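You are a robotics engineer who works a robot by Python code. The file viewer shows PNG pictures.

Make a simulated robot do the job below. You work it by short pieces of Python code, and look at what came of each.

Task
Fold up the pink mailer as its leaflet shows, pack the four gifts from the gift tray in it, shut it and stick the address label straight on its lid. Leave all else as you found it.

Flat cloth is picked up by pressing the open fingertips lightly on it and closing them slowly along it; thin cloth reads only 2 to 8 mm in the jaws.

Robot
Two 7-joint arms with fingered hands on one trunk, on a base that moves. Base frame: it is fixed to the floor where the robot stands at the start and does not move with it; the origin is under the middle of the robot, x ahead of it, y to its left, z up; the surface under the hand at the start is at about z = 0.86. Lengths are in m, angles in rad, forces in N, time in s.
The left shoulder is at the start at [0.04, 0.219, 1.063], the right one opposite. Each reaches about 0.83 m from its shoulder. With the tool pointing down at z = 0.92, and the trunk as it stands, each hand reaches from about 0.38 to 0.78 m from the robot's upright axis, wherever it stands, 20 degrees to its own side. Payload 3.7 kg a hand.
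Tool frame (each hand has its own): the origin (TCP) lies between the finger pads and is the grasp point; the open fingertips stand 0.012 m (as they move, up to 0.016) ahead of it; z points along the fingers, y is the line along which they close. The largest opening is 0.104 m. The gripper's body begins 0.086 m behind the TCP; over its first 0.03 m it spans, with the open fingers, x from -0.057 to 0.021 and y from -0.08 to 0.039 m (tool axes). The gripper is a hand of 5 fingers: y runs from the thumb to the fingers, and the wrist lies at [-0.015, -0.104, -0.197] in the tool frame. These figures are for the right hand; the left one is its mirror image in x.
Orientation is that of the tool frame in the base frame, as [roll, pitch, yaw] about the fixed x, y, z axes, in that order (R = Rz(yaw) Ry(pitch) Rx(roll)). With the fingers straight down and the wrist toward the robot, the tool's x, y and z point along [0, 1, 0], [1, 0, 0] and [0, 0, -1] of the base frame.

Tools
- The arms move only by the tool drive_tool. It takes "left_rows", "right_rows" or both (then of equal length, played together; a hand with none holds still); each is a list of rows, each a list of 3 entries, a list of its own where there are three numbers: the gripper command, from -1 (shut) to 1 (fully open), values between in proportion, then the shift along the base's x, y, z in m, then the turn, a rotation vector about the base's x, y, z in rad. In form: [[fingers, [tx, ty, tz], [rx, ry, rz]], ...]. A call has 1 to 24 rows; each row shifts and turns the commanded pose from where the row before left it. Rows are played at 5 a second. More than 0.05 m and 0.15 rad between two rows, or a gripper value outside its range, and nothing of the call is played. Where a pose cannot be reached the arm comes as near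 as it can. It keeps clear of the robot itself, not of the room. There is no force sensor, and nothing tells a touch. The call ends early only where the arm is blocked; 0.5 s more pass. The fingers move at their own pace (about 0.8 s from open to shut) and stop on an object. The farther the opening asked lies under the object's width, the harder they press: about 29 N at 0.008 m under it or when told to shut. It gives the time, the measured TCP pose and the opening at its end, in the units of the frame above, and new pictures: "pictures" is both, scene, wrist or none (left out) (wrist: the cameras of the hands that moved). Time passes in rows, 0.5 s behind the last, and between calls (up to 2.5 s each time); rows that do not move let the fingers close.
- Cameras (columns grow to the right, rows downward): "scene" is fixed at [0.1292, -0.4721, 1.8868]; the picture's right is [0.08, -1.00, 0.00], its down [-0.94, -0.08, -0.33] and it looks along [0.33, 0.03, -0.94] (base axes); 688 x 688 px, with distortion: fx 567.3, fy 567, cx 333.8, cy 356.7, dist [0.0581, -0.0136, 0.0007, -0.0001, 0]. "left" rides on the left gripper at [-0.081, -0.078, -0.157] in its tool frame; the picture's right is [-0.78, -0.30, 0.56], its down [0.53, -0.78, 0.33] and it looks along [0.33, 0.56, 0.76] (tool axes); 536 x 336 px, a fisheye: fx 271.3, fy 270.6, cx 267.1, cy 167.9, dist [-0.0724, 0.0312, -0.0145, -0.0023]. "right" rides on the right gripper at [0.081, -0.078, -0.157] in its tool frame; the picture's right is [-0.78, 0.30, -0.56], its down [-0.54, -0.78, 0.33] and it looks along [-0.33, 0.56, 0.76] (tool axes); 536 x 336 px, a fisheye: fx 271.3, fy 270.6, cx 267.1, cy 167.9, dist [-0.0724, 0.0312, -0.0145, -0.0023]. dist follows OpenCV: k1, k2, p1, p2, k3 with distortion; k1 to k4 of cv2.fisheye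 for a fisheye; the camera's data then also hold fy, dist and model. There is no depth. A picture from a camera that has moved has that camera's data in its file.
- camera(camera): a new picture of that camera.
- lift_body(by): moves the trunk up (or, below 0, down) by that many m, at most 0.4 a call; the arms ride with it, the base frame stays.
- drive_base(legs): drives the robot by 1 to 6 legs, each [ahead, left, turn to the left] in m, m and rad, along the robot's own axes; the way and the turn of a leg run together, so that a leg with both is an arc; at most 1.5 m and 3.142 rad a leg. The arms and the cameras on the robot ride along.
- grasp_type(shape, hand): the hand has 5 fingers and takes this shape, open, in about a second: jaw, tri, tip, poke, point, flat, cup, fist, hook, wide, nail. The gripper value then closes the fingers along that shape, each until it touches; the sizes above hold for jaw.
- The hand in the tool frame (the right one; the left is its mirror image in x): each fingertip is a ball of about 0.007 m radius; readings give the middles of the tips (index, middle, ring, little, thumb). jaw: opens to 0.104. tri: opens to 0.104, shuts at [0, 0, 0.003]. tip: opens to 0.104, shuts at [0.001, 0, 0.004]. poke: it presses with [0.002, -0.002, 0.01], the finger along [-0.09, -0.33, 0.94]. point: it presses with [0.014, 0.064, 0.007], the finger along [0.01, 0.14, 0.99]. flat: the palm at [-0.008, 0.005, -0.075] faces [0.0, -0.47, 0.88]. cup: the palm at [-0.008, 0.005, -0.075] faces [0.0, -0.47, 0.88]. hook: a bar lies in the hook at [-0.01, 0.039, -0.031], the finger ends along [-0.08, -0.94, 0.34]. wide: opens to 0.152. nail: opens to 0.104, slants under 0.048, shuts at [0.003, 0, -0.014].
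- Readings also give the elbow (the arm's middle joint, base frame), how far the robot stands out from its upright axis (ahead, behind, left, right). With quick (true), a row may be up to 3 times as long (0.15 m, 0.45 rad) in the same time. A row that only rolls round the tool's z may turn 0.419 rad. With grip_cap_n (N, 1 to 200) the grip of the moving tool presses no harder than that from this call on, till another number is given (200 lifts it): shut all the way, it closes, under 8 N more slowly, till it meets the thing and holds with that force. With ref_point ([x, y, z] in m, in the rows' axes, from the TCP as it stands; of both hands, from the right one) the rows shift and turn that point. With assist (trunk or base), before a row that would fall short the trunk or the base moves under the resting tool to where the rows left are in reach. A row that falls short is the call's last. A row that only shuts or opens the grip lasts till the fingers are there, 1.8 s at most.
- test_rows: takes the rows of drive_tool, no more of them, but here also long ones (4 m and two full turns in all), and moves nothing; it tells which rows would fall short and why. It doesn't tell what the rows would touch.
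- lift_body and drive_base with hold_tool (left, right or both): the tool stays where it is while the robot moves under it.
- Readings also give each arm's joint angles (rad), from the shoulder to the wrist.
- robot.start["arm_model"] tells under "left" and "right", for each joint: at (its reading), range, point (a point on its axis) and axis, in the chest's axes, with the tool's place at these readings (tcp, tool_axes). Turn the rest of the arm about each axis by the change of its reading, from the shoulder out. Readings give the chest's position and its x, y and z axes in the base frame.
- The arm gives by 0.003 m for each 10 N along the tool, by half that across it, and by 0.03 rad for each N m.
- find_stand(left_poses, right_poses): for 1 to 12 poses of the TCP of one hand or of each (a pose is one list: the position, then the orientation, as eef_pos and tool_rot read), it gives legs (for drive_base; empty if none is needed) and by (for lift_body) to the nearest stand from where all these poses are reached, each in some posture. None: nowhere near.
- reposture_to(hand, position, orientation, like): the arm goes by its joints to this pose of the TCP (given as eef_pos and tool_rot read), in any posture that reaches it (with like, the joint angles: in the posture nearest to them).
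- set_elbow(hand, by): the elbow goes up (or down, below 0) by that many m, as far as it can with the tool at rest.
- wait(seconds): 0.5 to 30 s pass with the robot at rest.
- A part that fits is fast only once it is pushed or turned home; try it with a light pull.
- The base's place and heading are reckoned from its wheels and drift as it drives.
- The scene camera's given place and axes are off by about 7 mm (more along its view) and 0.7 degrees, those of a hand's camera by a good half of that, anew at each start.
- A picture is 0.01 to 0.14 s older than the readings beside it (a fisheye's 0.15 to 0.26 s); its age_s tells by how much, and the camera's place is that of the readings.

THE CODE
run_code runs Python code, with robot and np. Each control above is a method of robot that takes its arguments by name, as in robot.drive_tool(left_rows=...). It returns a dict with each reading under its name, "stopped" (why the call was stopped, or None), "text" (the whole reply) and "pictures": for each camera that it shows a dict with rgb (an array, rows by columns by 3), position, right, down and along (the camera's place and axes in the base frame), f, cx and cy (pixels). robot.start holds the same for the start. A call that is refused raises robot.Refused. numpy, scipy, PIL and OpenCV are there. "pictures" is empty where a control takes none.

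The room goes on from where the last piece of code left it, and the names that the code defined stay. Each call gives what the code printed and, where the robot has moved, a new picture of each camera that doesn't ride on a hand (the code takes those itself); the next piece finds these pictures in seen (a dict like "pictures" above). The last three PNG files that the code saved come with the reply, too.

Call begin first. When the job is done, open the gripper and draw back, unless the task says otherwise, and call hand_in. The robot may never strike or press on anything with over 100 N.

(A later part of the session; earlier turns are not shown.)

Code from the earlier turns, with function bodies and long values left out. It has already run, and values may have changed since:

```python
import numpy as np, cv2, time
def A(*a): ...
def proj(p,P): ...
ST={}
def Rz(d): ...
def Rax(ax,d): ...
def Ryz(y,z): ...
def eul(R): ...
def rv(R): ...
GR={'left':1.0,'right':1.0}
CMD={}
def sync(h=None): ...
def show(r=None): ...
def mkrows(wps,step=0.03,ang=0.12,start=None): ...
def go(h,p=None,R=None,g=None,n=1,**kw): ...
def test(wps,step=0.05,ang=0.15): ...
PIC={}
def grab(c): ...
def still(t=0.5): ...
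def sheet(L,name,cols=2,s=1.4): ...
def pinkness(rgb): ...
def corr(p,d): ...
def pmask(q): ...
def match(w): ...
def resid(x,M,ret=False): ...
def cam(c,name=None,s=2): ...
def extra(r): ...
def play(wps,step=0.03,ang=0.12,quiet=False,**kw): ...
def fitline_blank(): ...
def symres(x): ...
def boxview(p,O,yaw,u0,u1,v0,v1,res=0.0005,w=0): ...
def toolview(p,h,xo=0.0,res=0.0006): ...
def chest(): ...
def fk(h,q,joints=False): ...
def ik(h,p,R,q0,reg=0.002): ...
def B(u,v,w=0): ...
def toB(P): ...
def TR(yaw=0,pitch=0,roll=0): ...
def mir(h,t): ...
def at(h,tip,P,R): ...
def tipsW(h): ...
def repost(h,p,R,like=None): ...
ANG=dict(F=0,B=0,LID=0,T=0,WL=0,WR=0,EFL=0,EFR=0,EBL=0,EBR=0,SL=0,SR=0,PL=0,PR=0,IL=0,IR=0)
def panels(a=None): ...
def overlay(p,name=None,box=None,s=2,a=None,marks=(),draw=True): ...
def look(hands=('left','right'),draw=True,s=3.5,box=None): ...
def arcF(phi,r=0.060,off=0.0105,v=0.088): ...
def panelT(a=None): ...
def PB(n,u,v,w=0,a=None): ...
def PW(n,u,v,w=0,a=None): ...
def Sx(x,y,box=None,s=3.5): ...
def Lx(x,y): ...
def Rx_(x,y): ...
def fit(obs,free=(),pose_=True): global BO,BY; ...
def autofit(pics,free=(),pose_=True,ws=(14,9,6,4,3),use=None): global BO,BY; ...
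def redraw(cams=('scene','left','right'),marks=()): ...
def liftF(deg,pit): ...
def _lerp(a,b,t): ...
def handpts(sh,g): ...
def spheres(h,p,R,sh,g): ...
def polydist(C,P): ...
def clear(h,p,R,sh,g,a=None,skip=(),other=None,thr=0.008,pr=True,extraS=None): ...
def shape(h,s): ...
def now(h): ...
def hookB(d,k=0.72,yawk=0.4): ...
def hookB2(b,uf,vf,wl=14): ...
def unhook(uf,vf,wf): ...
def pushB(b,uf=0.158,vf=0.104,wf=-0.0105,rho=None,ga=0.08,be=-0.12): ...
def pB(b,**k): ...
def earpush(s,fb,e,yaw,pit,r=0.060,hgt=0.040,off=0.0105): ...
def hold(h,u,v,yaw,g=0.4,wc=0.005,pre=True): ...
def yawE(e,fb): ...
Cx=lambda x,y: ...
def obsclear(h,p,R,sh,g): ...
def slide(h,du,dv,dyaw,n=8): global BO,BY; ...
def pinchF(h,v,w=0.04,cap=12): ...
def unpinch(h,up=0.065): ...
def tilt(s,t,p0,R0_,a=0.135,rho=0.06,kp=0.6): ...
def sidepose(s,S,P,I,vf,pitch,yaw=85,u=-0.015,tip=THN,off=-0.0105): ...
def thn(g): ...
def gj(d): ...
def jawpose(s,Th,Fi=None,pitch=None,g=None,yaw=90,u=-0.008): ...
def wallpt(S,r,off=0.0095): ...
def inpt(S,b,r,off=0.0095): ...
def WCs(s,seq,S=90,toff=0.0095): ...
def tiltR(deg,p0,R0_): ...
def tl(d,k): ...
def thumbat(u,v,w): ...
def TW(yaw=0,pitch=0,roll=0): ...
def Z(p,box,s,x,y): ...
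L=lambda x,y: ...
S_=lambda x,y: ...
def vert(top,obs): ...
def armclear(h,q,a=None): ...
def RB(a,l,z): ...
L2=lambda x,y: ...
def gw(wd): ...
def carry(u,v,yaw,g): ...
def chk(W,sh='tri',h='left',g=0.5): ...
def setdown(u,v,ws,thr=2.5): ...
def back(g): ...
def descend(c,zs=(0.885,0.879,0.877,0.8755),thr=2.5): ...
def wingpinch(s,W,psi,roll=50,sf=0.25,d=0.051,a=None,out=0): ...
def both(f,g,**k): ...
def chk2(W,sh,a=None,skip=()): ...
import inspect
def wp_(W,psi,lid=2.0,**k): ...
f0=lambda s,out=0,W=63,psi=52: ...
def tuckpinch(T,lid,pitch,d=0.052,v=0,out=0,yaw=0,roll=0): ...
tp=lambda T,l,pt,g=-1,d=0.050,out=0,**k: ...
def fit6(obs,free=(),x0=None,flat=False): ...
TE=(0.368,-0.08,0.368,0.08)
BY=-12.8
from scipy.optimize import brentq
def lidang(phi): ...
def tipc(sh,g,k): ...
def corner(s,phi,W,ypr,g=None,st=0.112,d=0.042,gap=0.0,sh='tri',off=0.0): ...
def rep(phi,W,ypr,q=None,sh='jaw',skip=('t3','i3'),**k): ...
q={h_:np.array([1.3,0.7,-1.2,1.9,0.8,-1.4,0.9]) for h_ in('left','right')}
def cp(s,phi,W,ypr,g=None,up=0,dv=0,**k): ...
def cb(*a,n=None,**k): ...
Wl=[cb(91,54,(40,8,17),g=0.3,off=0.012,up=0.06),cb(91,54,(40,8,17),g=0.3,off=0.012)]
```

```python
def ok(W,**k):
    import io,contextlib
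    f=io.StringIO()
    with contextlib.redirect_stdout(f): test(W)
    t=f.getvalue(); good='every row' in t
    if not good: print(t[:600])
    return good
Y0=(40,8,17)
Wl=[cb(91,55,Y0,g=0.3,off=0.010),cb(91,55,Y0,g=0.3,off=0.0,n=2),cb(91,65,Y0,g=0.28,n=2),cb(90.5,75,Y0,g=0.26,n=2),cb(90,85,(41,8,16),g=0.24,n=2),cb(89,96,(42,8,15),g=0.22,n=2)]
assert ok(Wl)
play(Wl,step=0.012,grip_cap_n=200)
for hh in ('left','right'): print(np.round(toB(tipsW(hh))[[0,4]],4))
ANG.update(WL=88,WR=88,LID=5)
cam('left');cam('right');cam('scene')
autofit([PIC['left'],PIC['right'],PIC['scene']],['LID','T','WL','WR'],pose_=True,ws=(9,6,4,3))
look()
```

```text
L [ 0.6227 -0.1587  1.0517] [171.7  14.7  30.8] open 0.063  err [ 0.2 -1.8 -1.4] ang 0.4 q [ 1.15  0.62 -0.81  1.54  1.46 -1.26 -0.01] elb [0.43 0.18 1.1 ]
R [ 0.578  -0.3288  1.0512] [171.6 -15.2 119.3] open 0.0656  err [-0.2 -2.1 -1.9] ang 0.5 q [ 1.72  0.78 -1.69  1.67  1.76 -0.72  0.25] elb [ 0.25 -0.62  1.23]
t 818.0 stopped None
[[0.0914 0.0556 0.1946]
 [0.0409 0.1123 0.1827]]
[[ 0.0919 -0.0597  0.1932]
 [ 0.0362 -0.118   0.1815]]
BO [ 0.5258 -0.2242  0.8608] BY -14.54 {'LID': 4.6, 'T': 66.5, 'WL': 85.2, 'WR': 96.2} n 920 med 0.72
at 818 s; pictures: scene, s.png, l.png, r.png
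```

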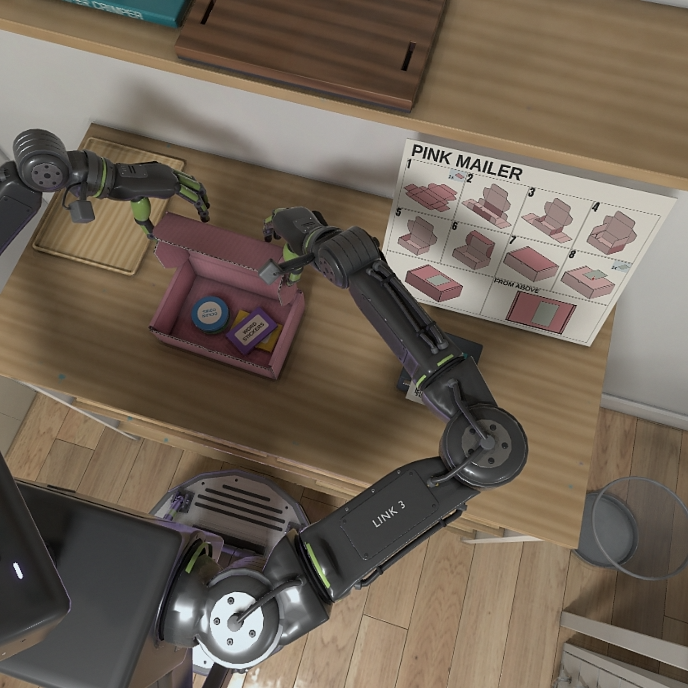

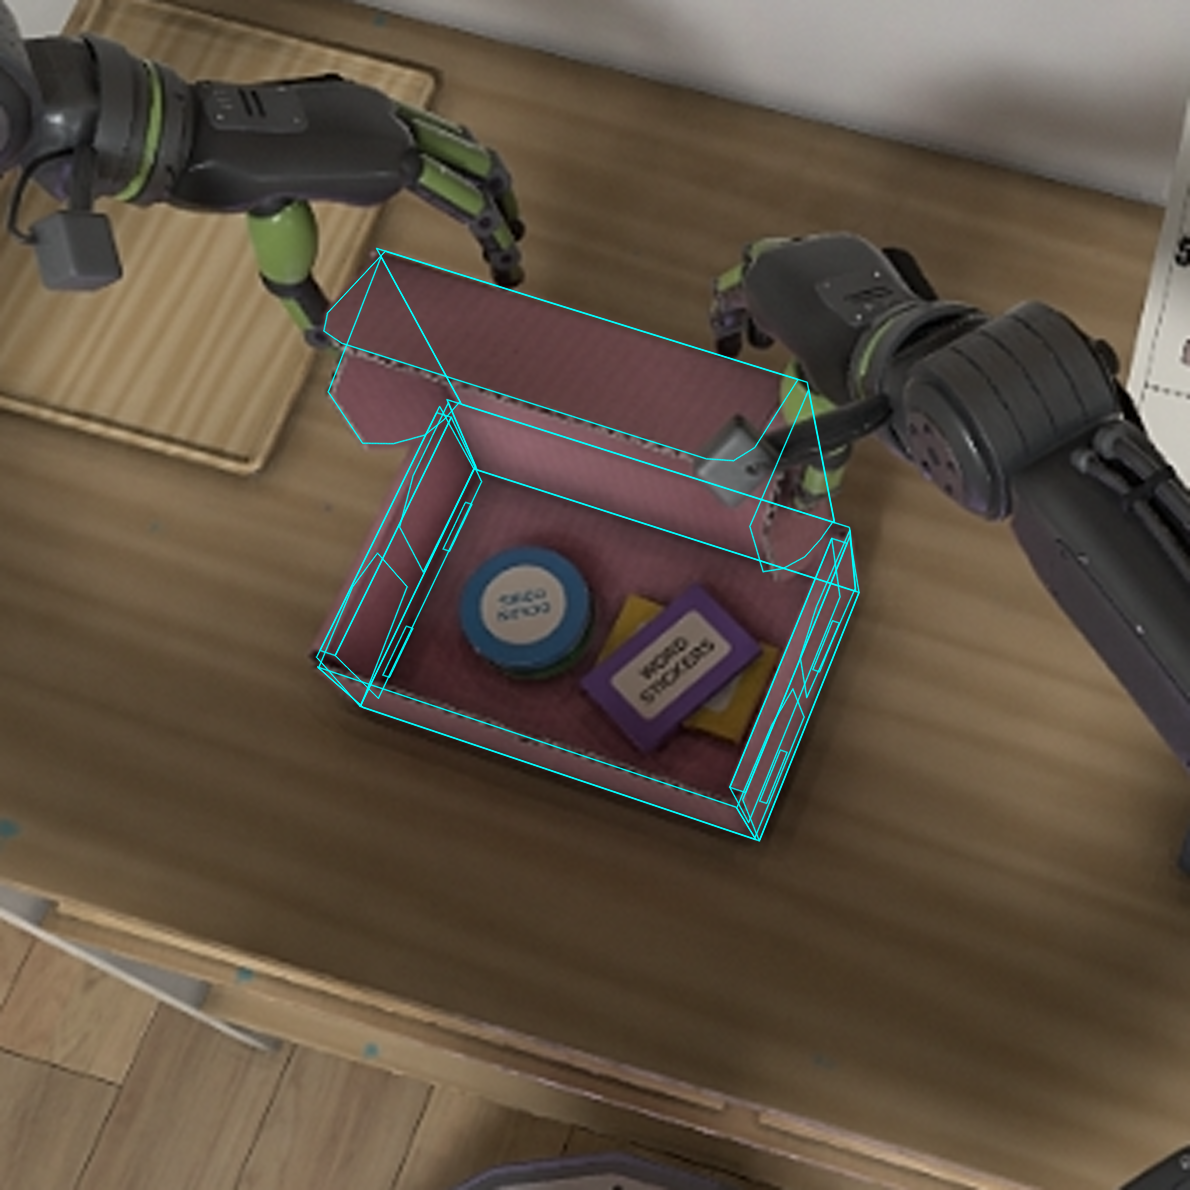

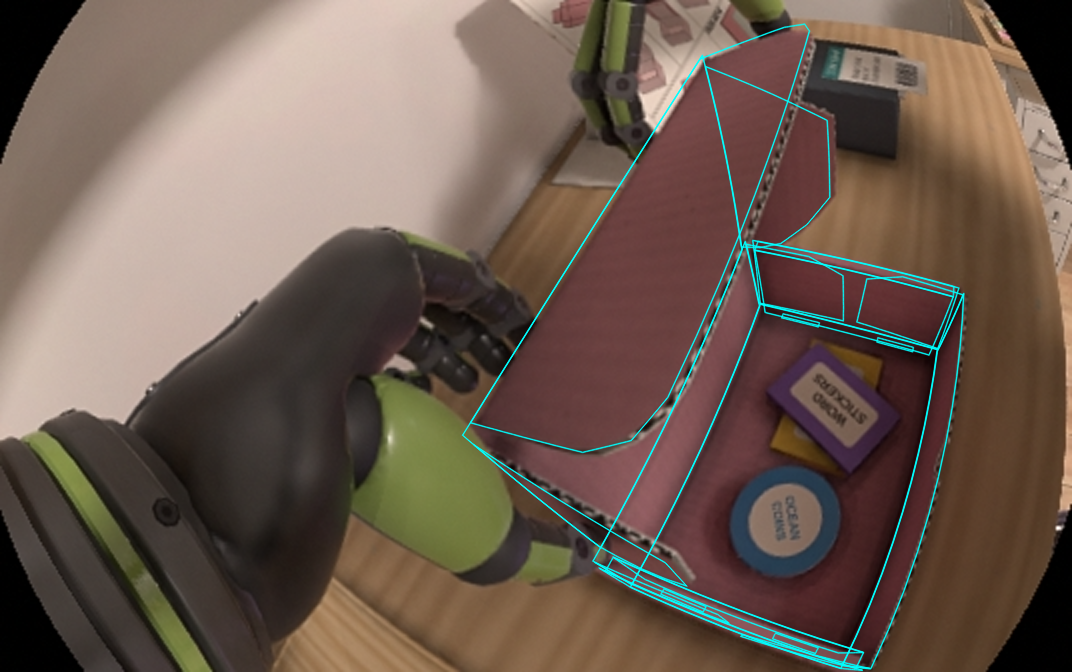

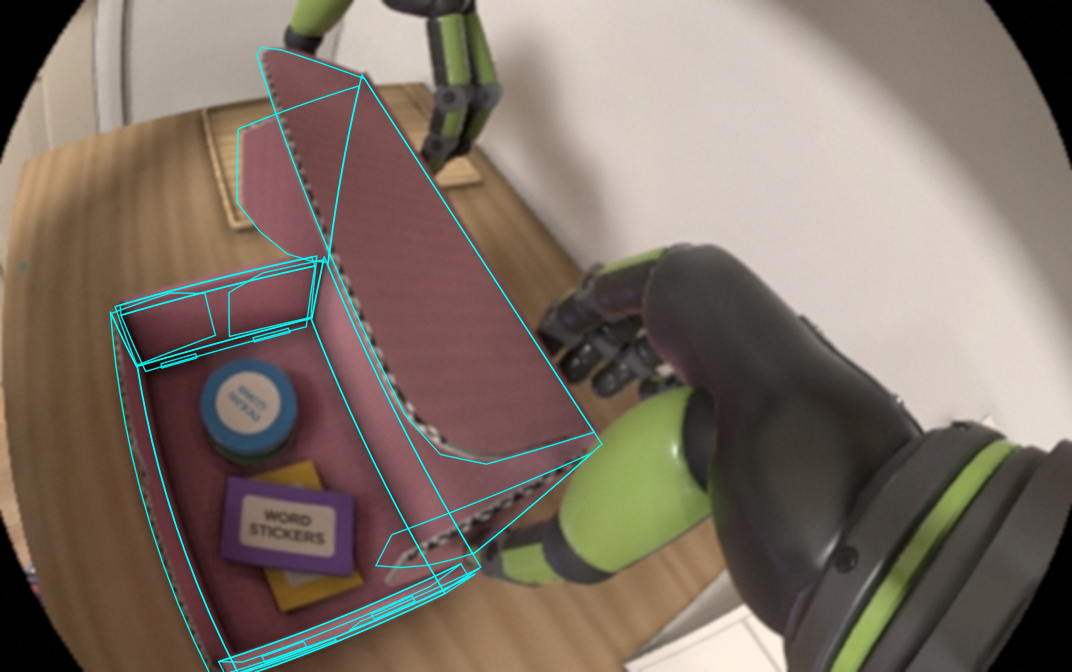

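```python
obs=[(Lx(680,553),'WL',(0.271,0.172)),(Lx(696,577),'WL',(0.219,0.172)),(Rx_(398,559),'WR',(0.271,-0.172)),(Rx_(387,580),'WR',(0.219,-0.172)),
     (Lx(833,115),'WR',(0.271,-0.172)),(Rx_(242,130),'WL',(0.271,0.172)),(Sx(331,392),'WL',(0.271,0.172)),(Sx(365,446),'WL',(0.219,0.172)),(Sx(764,510),'WR',(0.271,-0.172)),(Sx(774,576),'WR',(0.219,-0.172))]
fit(obs,['WL','WR'],pose_=False)
def inlid(P,n='LID',a=None):
    Ti=np.linalg.inv(panelT(a)[n]); return toB(P)@Ti[:3,:3].T+Ti[:3,3]
def tiprep():
    for hh,n in(('left','WL'),('right','WR')):
        t=tipsW(hh); X=inlid(t); Y=inlid(t,n)
        print(hh,'index s,v,w',np.round(X[0]-A(.15,0,0),4),'middle',np.round(X[1]-A(.15,0,0),4),'thumb lid',np.round(X[4]-A(.15,0,0),4),'thumb on wing s,d,w',np.round([Y[4,0]-.15,abs(Y[4,1])-.1075,Y[4,2]],4))
tiprep()
redraw() if not inspect.signature(redraw).parameters else look()
```

```text
BO [ 0.5258 -0.2242  0.8608] BY -14.54 {'WL': 88.0, 'WR': 90.1} res [2.8 2.2 1.9 1.8 2.4 2.2 1.4 1.4 9.6 0.7]
left index s,v,w [ 0.1216  0.0572 -0.0203] middle [ 0.1162  0.0686 -0.0306] thumb lid [0.1102 0.114  0.0303] thumb on wing s,d,w [ 0.1102  0.0305 -0.0054]
right index s,v,w [ 0.1201 -0.0581 -0.0206] middle [ 0.116  -0.069  -0.0319] thumb lid [ 0.1091 -0.1163  0.0353] thumb on wing s,d,w [ 0.1091  0.0352 -0.0088]
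at 818 s; pictures: s.png, l.png, r.png
```

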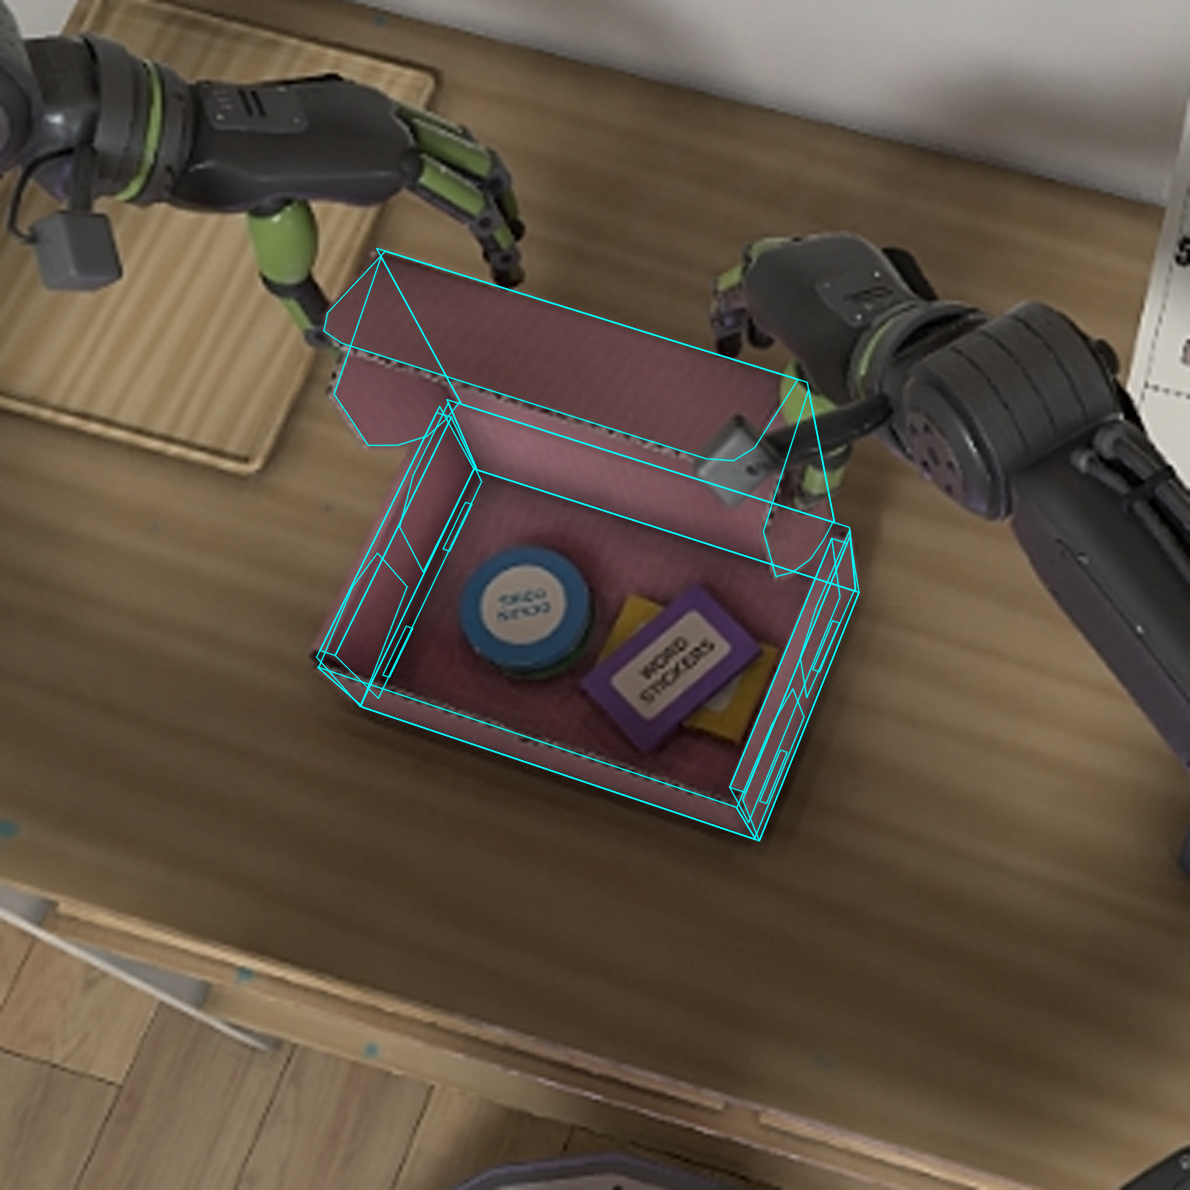

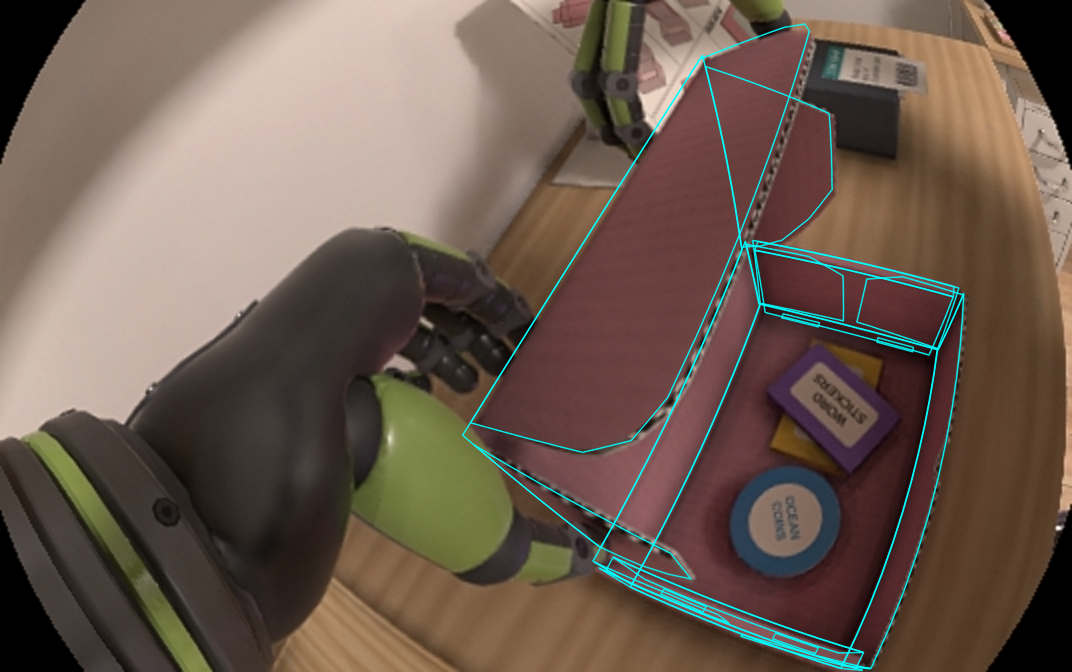

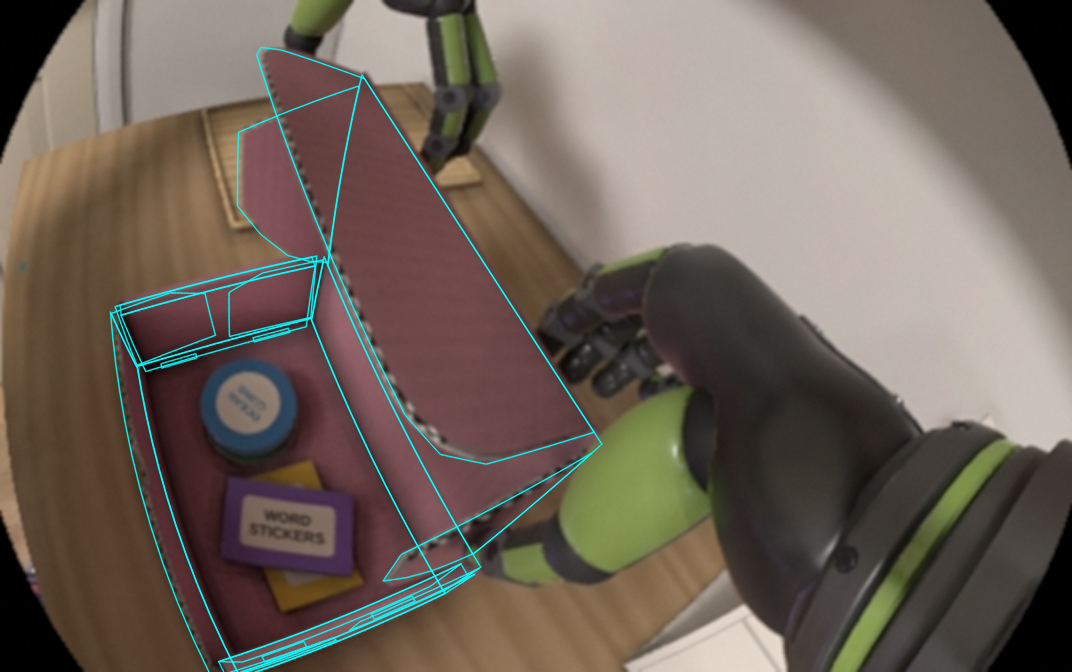

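```python
KW=dict(d=0.035,st=0.111,off=-0.005,gap=-0.001)
def ypr(phi): return (42,8+(90-phi)*0.37,15)
Wl=[cb(phi,95,ypr(phi),n=2,**KW) for phi in(88,82,75,68)]
print([round(w['right'][2],2) for w in Wl], GR, np.round((Wl[0]['right'][0]-CMD['right'][0])*1000,1))
assert ok(Wl)
play(Wl,step=0.006)
ANG.update(WL=95,WR=95,LID=lidang(68))
cam('left');cam('right');cam('scene')
autofit([PIC['left'],PIC['right'],PIC['scene']],['LID','T'],pose_=True,ws=(9,6,4,3))
tiprep()
look()
```

```text
[-0.02, -0.04, -0.06, -0.07] {'left': 0.22, 'right': 0.22} [-8.9 -0.1 -1.8]
L [ 0.5765 -0.1467  1.0336] [163.8  14.3  29.2] open 0.0383  err [-1.7 -2.1 -1.4] ang 0.4 q [ 0.95  0.78 -0.75  1.84  1.44 -1.07  0.06] elb [0.39 0.24 1.07]
R [ 0.5304 -0.3221  1.033 ] [163.5 -14.4 121.5] open 0.0387  err [-2.5 -2.9 -2. ] ang 0.3 q [ 1.7   0.94 -1.77  1.95  1.48 -0.5   0.46] elb [ 0.21 -0.64  1.22]
t 821.9 stopped None
BO [ 0.5008 -0.2101  0.8608] BY -16.47 {'LID': 8.7, 'T': 101.5} n 447 med 0.64
left index s,v,w [0.1068 0.0588 0.0007] middle [ 0.1006  0.0742 -0.0059] thumb lid [0.0975 0.0906 0.0318] thumb on wing s,d,w [0.0975 0.0332 0.0141]
right index s,v,w [ 0.1053 -0.0771 -0.0017] middle [ 0.0998 -0.0879 -0.0117] thumb lid [ 0.0975 -0.11    0.0258] thumb on wing s,d,w [ 0.0975  0.0255 -0.0048]
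at 822 s; pictures: scene, s.png, l.png, r.png
```

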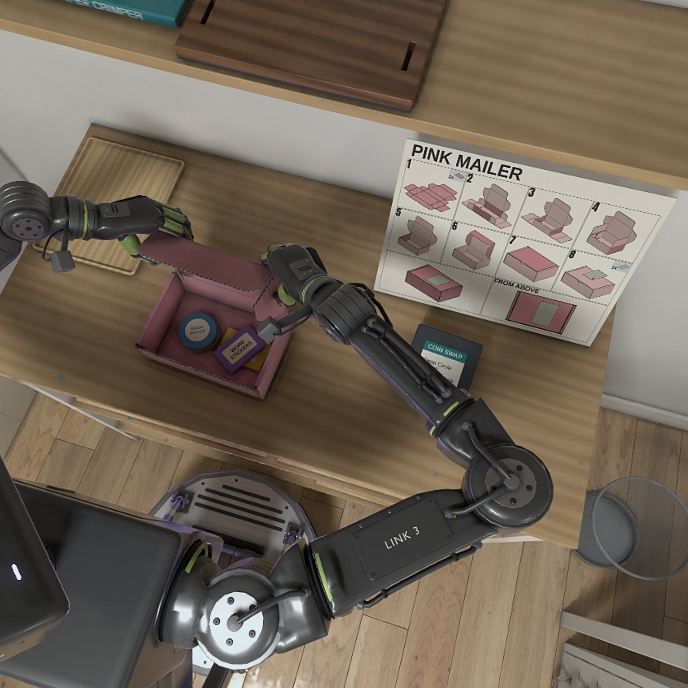

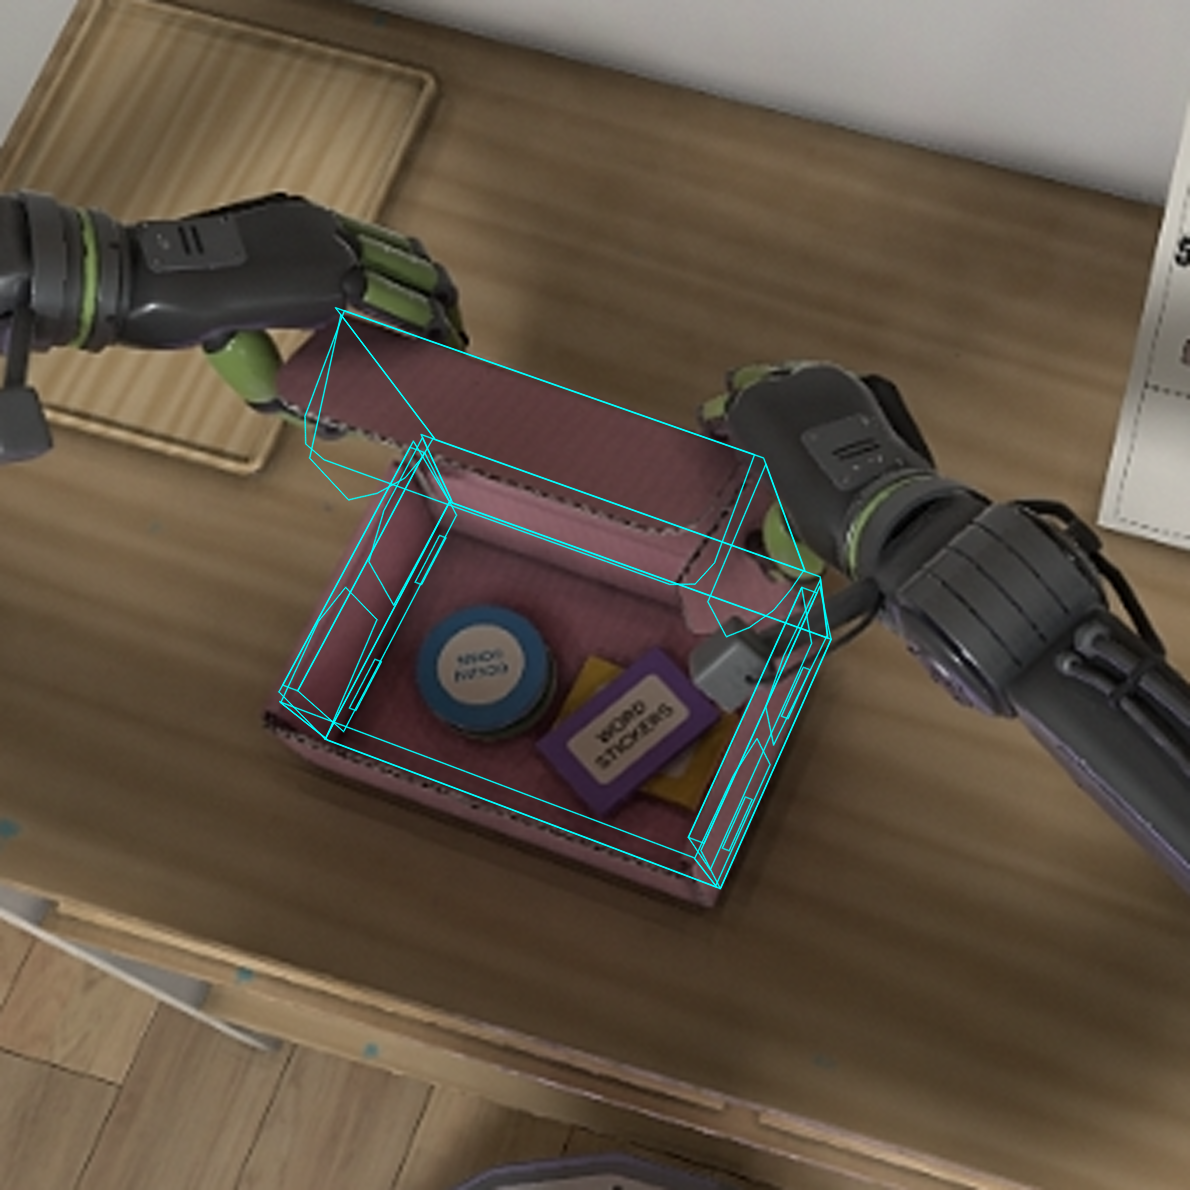

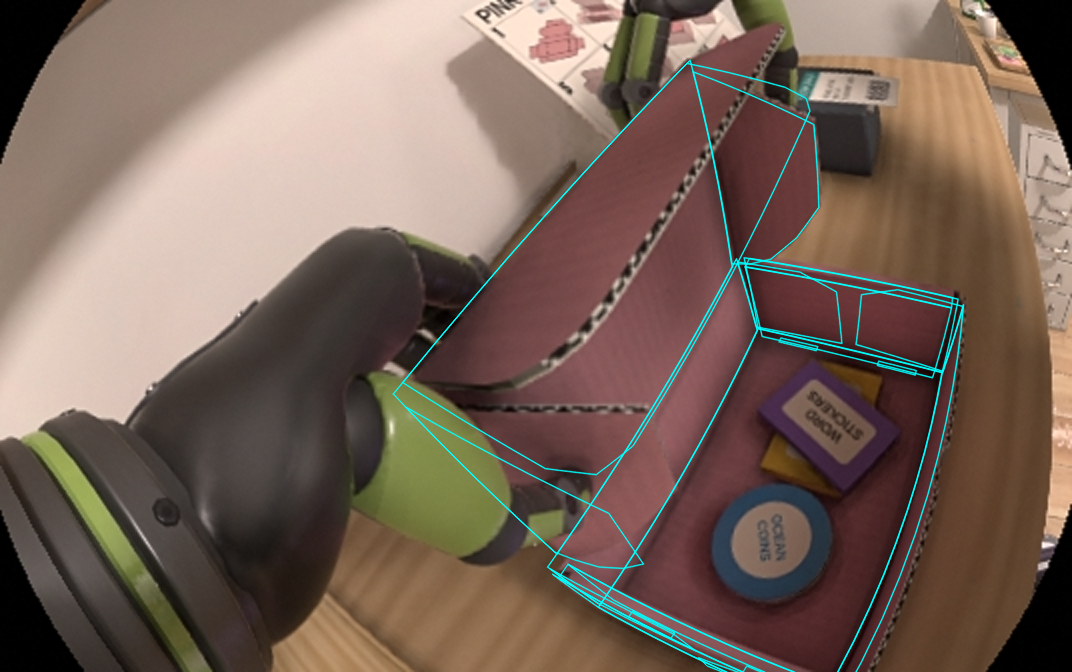

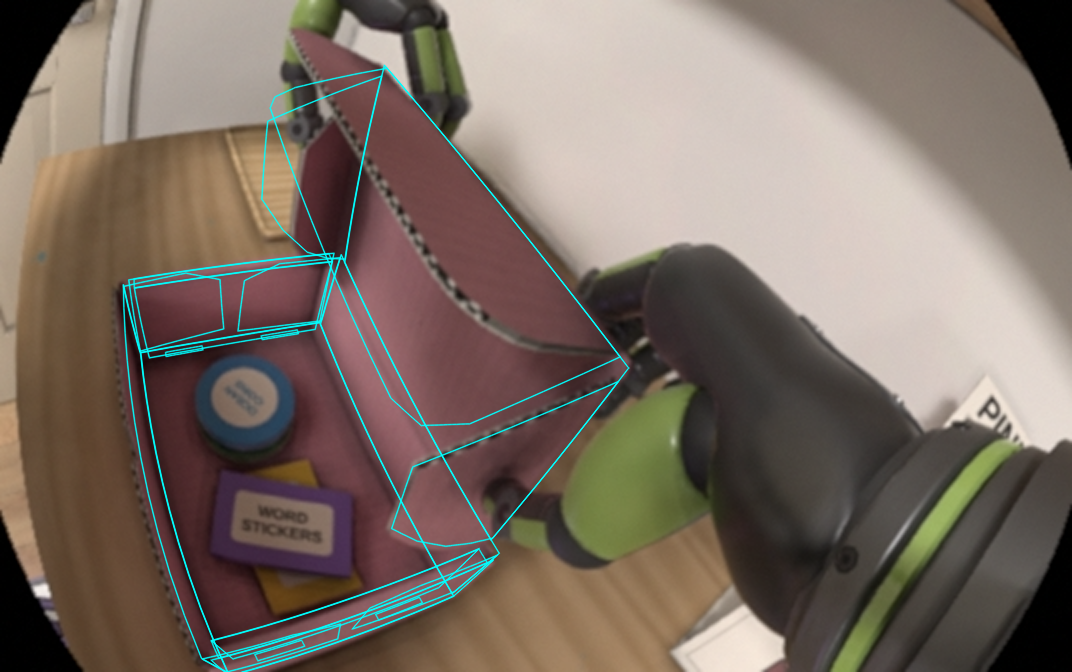

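```python
BO=A(0.488,-0.207,0.8608); BY=-16.5; ANG.update(LID=4,T=68,WL=130,WR=98)
obs=[(Sx(268,716),'F',(-0.1485,0.118)),(Sx(716,905),'floor',(-0.077,-0.118)),(Lx(690,63),'LID',(0.3,-0.1075)),(Rx_(384,68),'LID',(0.3,0.1075)),(Rx_(626,366),'LID',(0.3,-0.1075)),
(Lx(648,409),'WL',(0.271,0.172)),(Lx(676,485),'WL',(0.219,0.172)),(Rx_(309,146),'WL',(0.271,0.172)),(Rx_(292,236),'WL',(0.219,0.172)),
(Rx_(412,467),'WR',(0.271,-0.172)),(Rx_(388,527),'WR',(0.219,-0.172)),(Lx(815,125),'WR',(0.271,-0.172)),
(Lx(957,292),'F',(-0.1485,-0.118)),(Rx_(118,285),'F',(-0.1485,0.118)),(Lx(760,329),'floor',(0.077,-0.110)),(Rx_(320,322),'floor',(0.077,0.110)),(Lx(566,573),'B',(0.15,0.116)),
(Lx(700,168),'T',TE),(Lx(620,283),'T',TE),(Rx_(380,185),'T',TE),(Rx_(440,272),'T',TE)]
F6,x6=fit6(obs,['LID','T','WL','WR'])
F6,x6=fit6(obs,['LID','T','WL','WR'],flat=True)
BO=A(x6[0],x6[1],0.8608); BY=x6[3]; ANG.update(dict(zip(['LID','T','WL','WR'],np.round(x6[6:],1).tolist())))
tiprep(); look()
```

```text
O [ 0.4947 -0.2111  0.861 ] yaw,rx,ry [-15.9  -0.7   1.7] {'LID': np.float64(9.3), 'T': np.float64(65.7), 'WL': np.float64(127.6), 'WR': np.float64(95.7)} [ 5.   5.5  1.   2.8  0.3  3.   4.4  6.2  2.   0.9  0.7  0.9  7.8  1.1  5.1 11.3  4.4  1.4  0.6  0.6  1.5]
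O [ 0.4964 -0.2102  0.8608] yaw,rx,ry [-15.8  -0.    0. ] {'LID': np.float64(7.6), 'T': np.float64(66.6), 'WL': np.float64(126.3), 'WR': np.float64(96.2)} [4.1 6.3 2.2 3.1 1.2 3.1 4.1 6.6 4.9 0.8 0.4 1.6 8.8 1.8 5.7 7.6 5.4 1.5 1.1 1.  2.1]
left index s,v,w [ 0.1065  0.0593 -0.0021] middle [ 0.1004  0.0746 -0.009 ] thumb lid [0.0965 0.0914 0.0285] thumb on wing s,d,w [ 0.0965  0.0325 -0.0039]
right index s,v,w [ 0.1051 -0.0767 -0.003 ] middle [ 0.0998 -0.0876 -0.0129] thumb lid [ 0.0968 -0.1093  0.0247] thumb on wing s,d,w [ 0.0968  0.0244 -0.0044]
at 822 s; pictures: s.png, l.png, r.png
```

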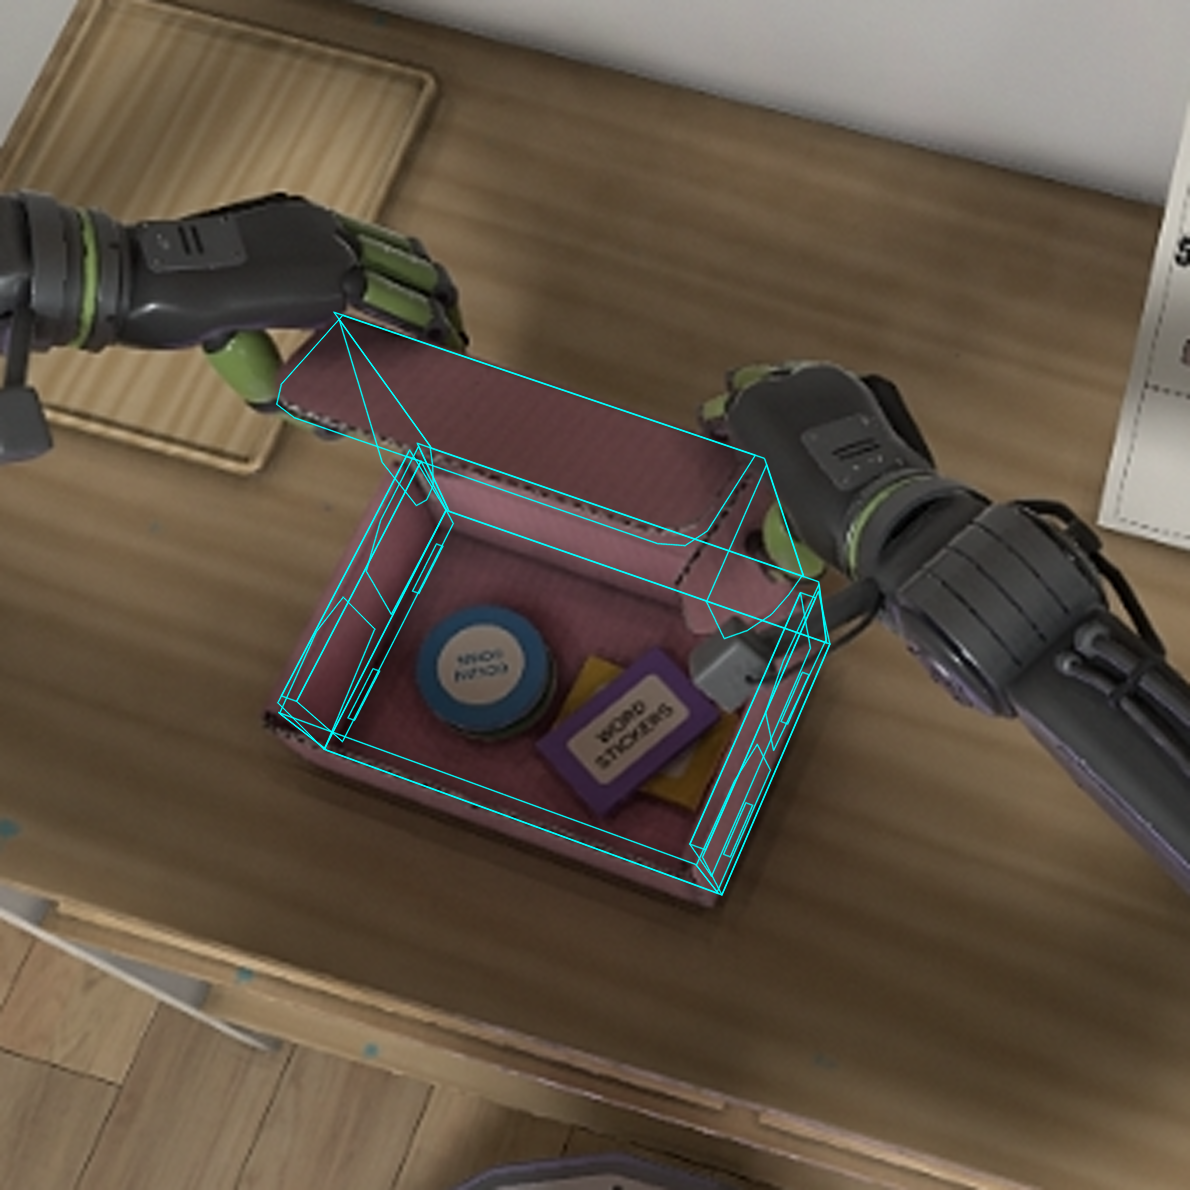

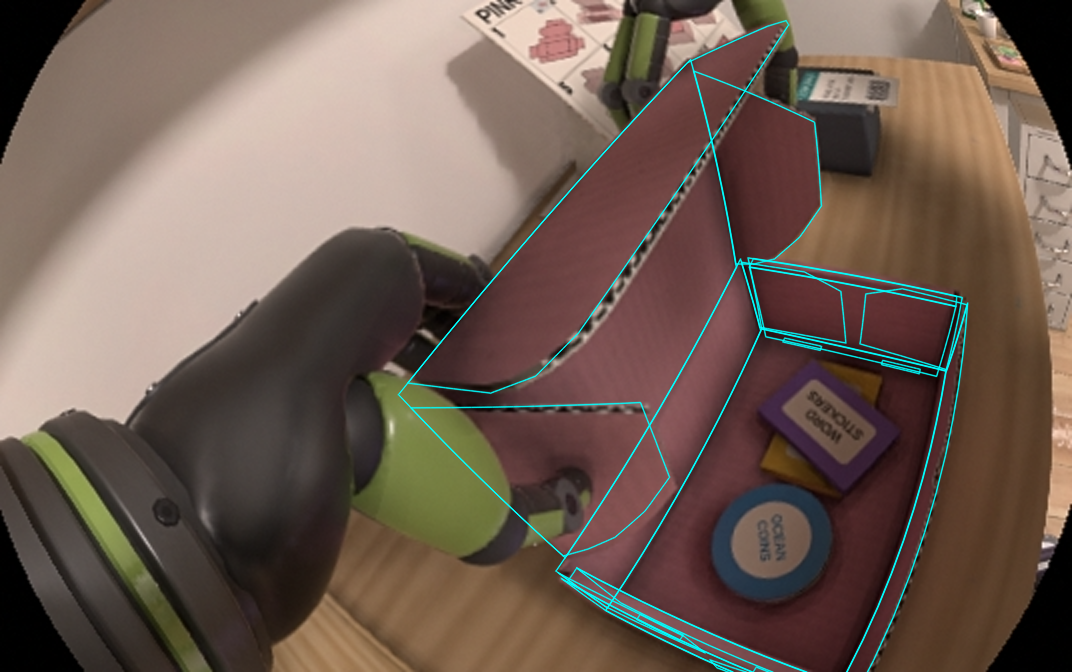

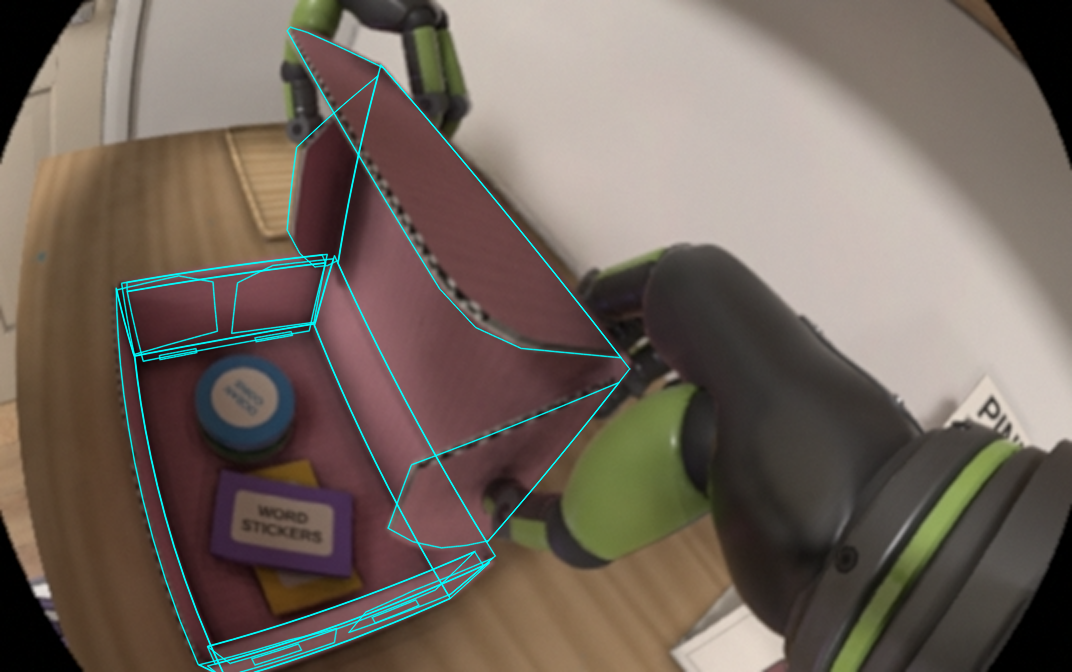

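```python
from PIL import Image, ImageDraw
def marks(c,P,box=None,s=2,name='m.png'):
    p=PIC[c]; im=Image.fromarray(p['rgb']); box=box or (0,0,im.size[0],im.size[1]); im=im.crop(box); im=im.resize((int(im.size[0]*s),int(im.size[1]*s)),Image.LANCZOS); d=ImageDraw.Draw(im)
    for uv in proj(p,np.array(P)):
        x,y=(uv[0]-box[0]+0.5)*s-0.5,(uv[1]-box[1]+0.5)*s-0.5; d.ellipse([x-3,y-3,x+3,y+3],outline=(0,255,255))
    im.save(name)
PP=np.vstack([tipsW('left'),tipsW('right'),[(0.6565,0.196,0.872),(0.93,0.143,0.872),(0.8845,-0.0665,0.872),(0.614,-0.006,0.872),(0.386,-0.5555,0.936),(0.364,-0.628,0.9386),(0.4947,-0.5865,0.940)]])
marks('scene',PP,(110,200,330,420),5.5,'s.png'); marks('left',PP,None,2.5,'l.png'); marks('right',PP,None,2.5,'r.png')
```

```text
at 822 s; pictures: s.png, l.png, r.png
```

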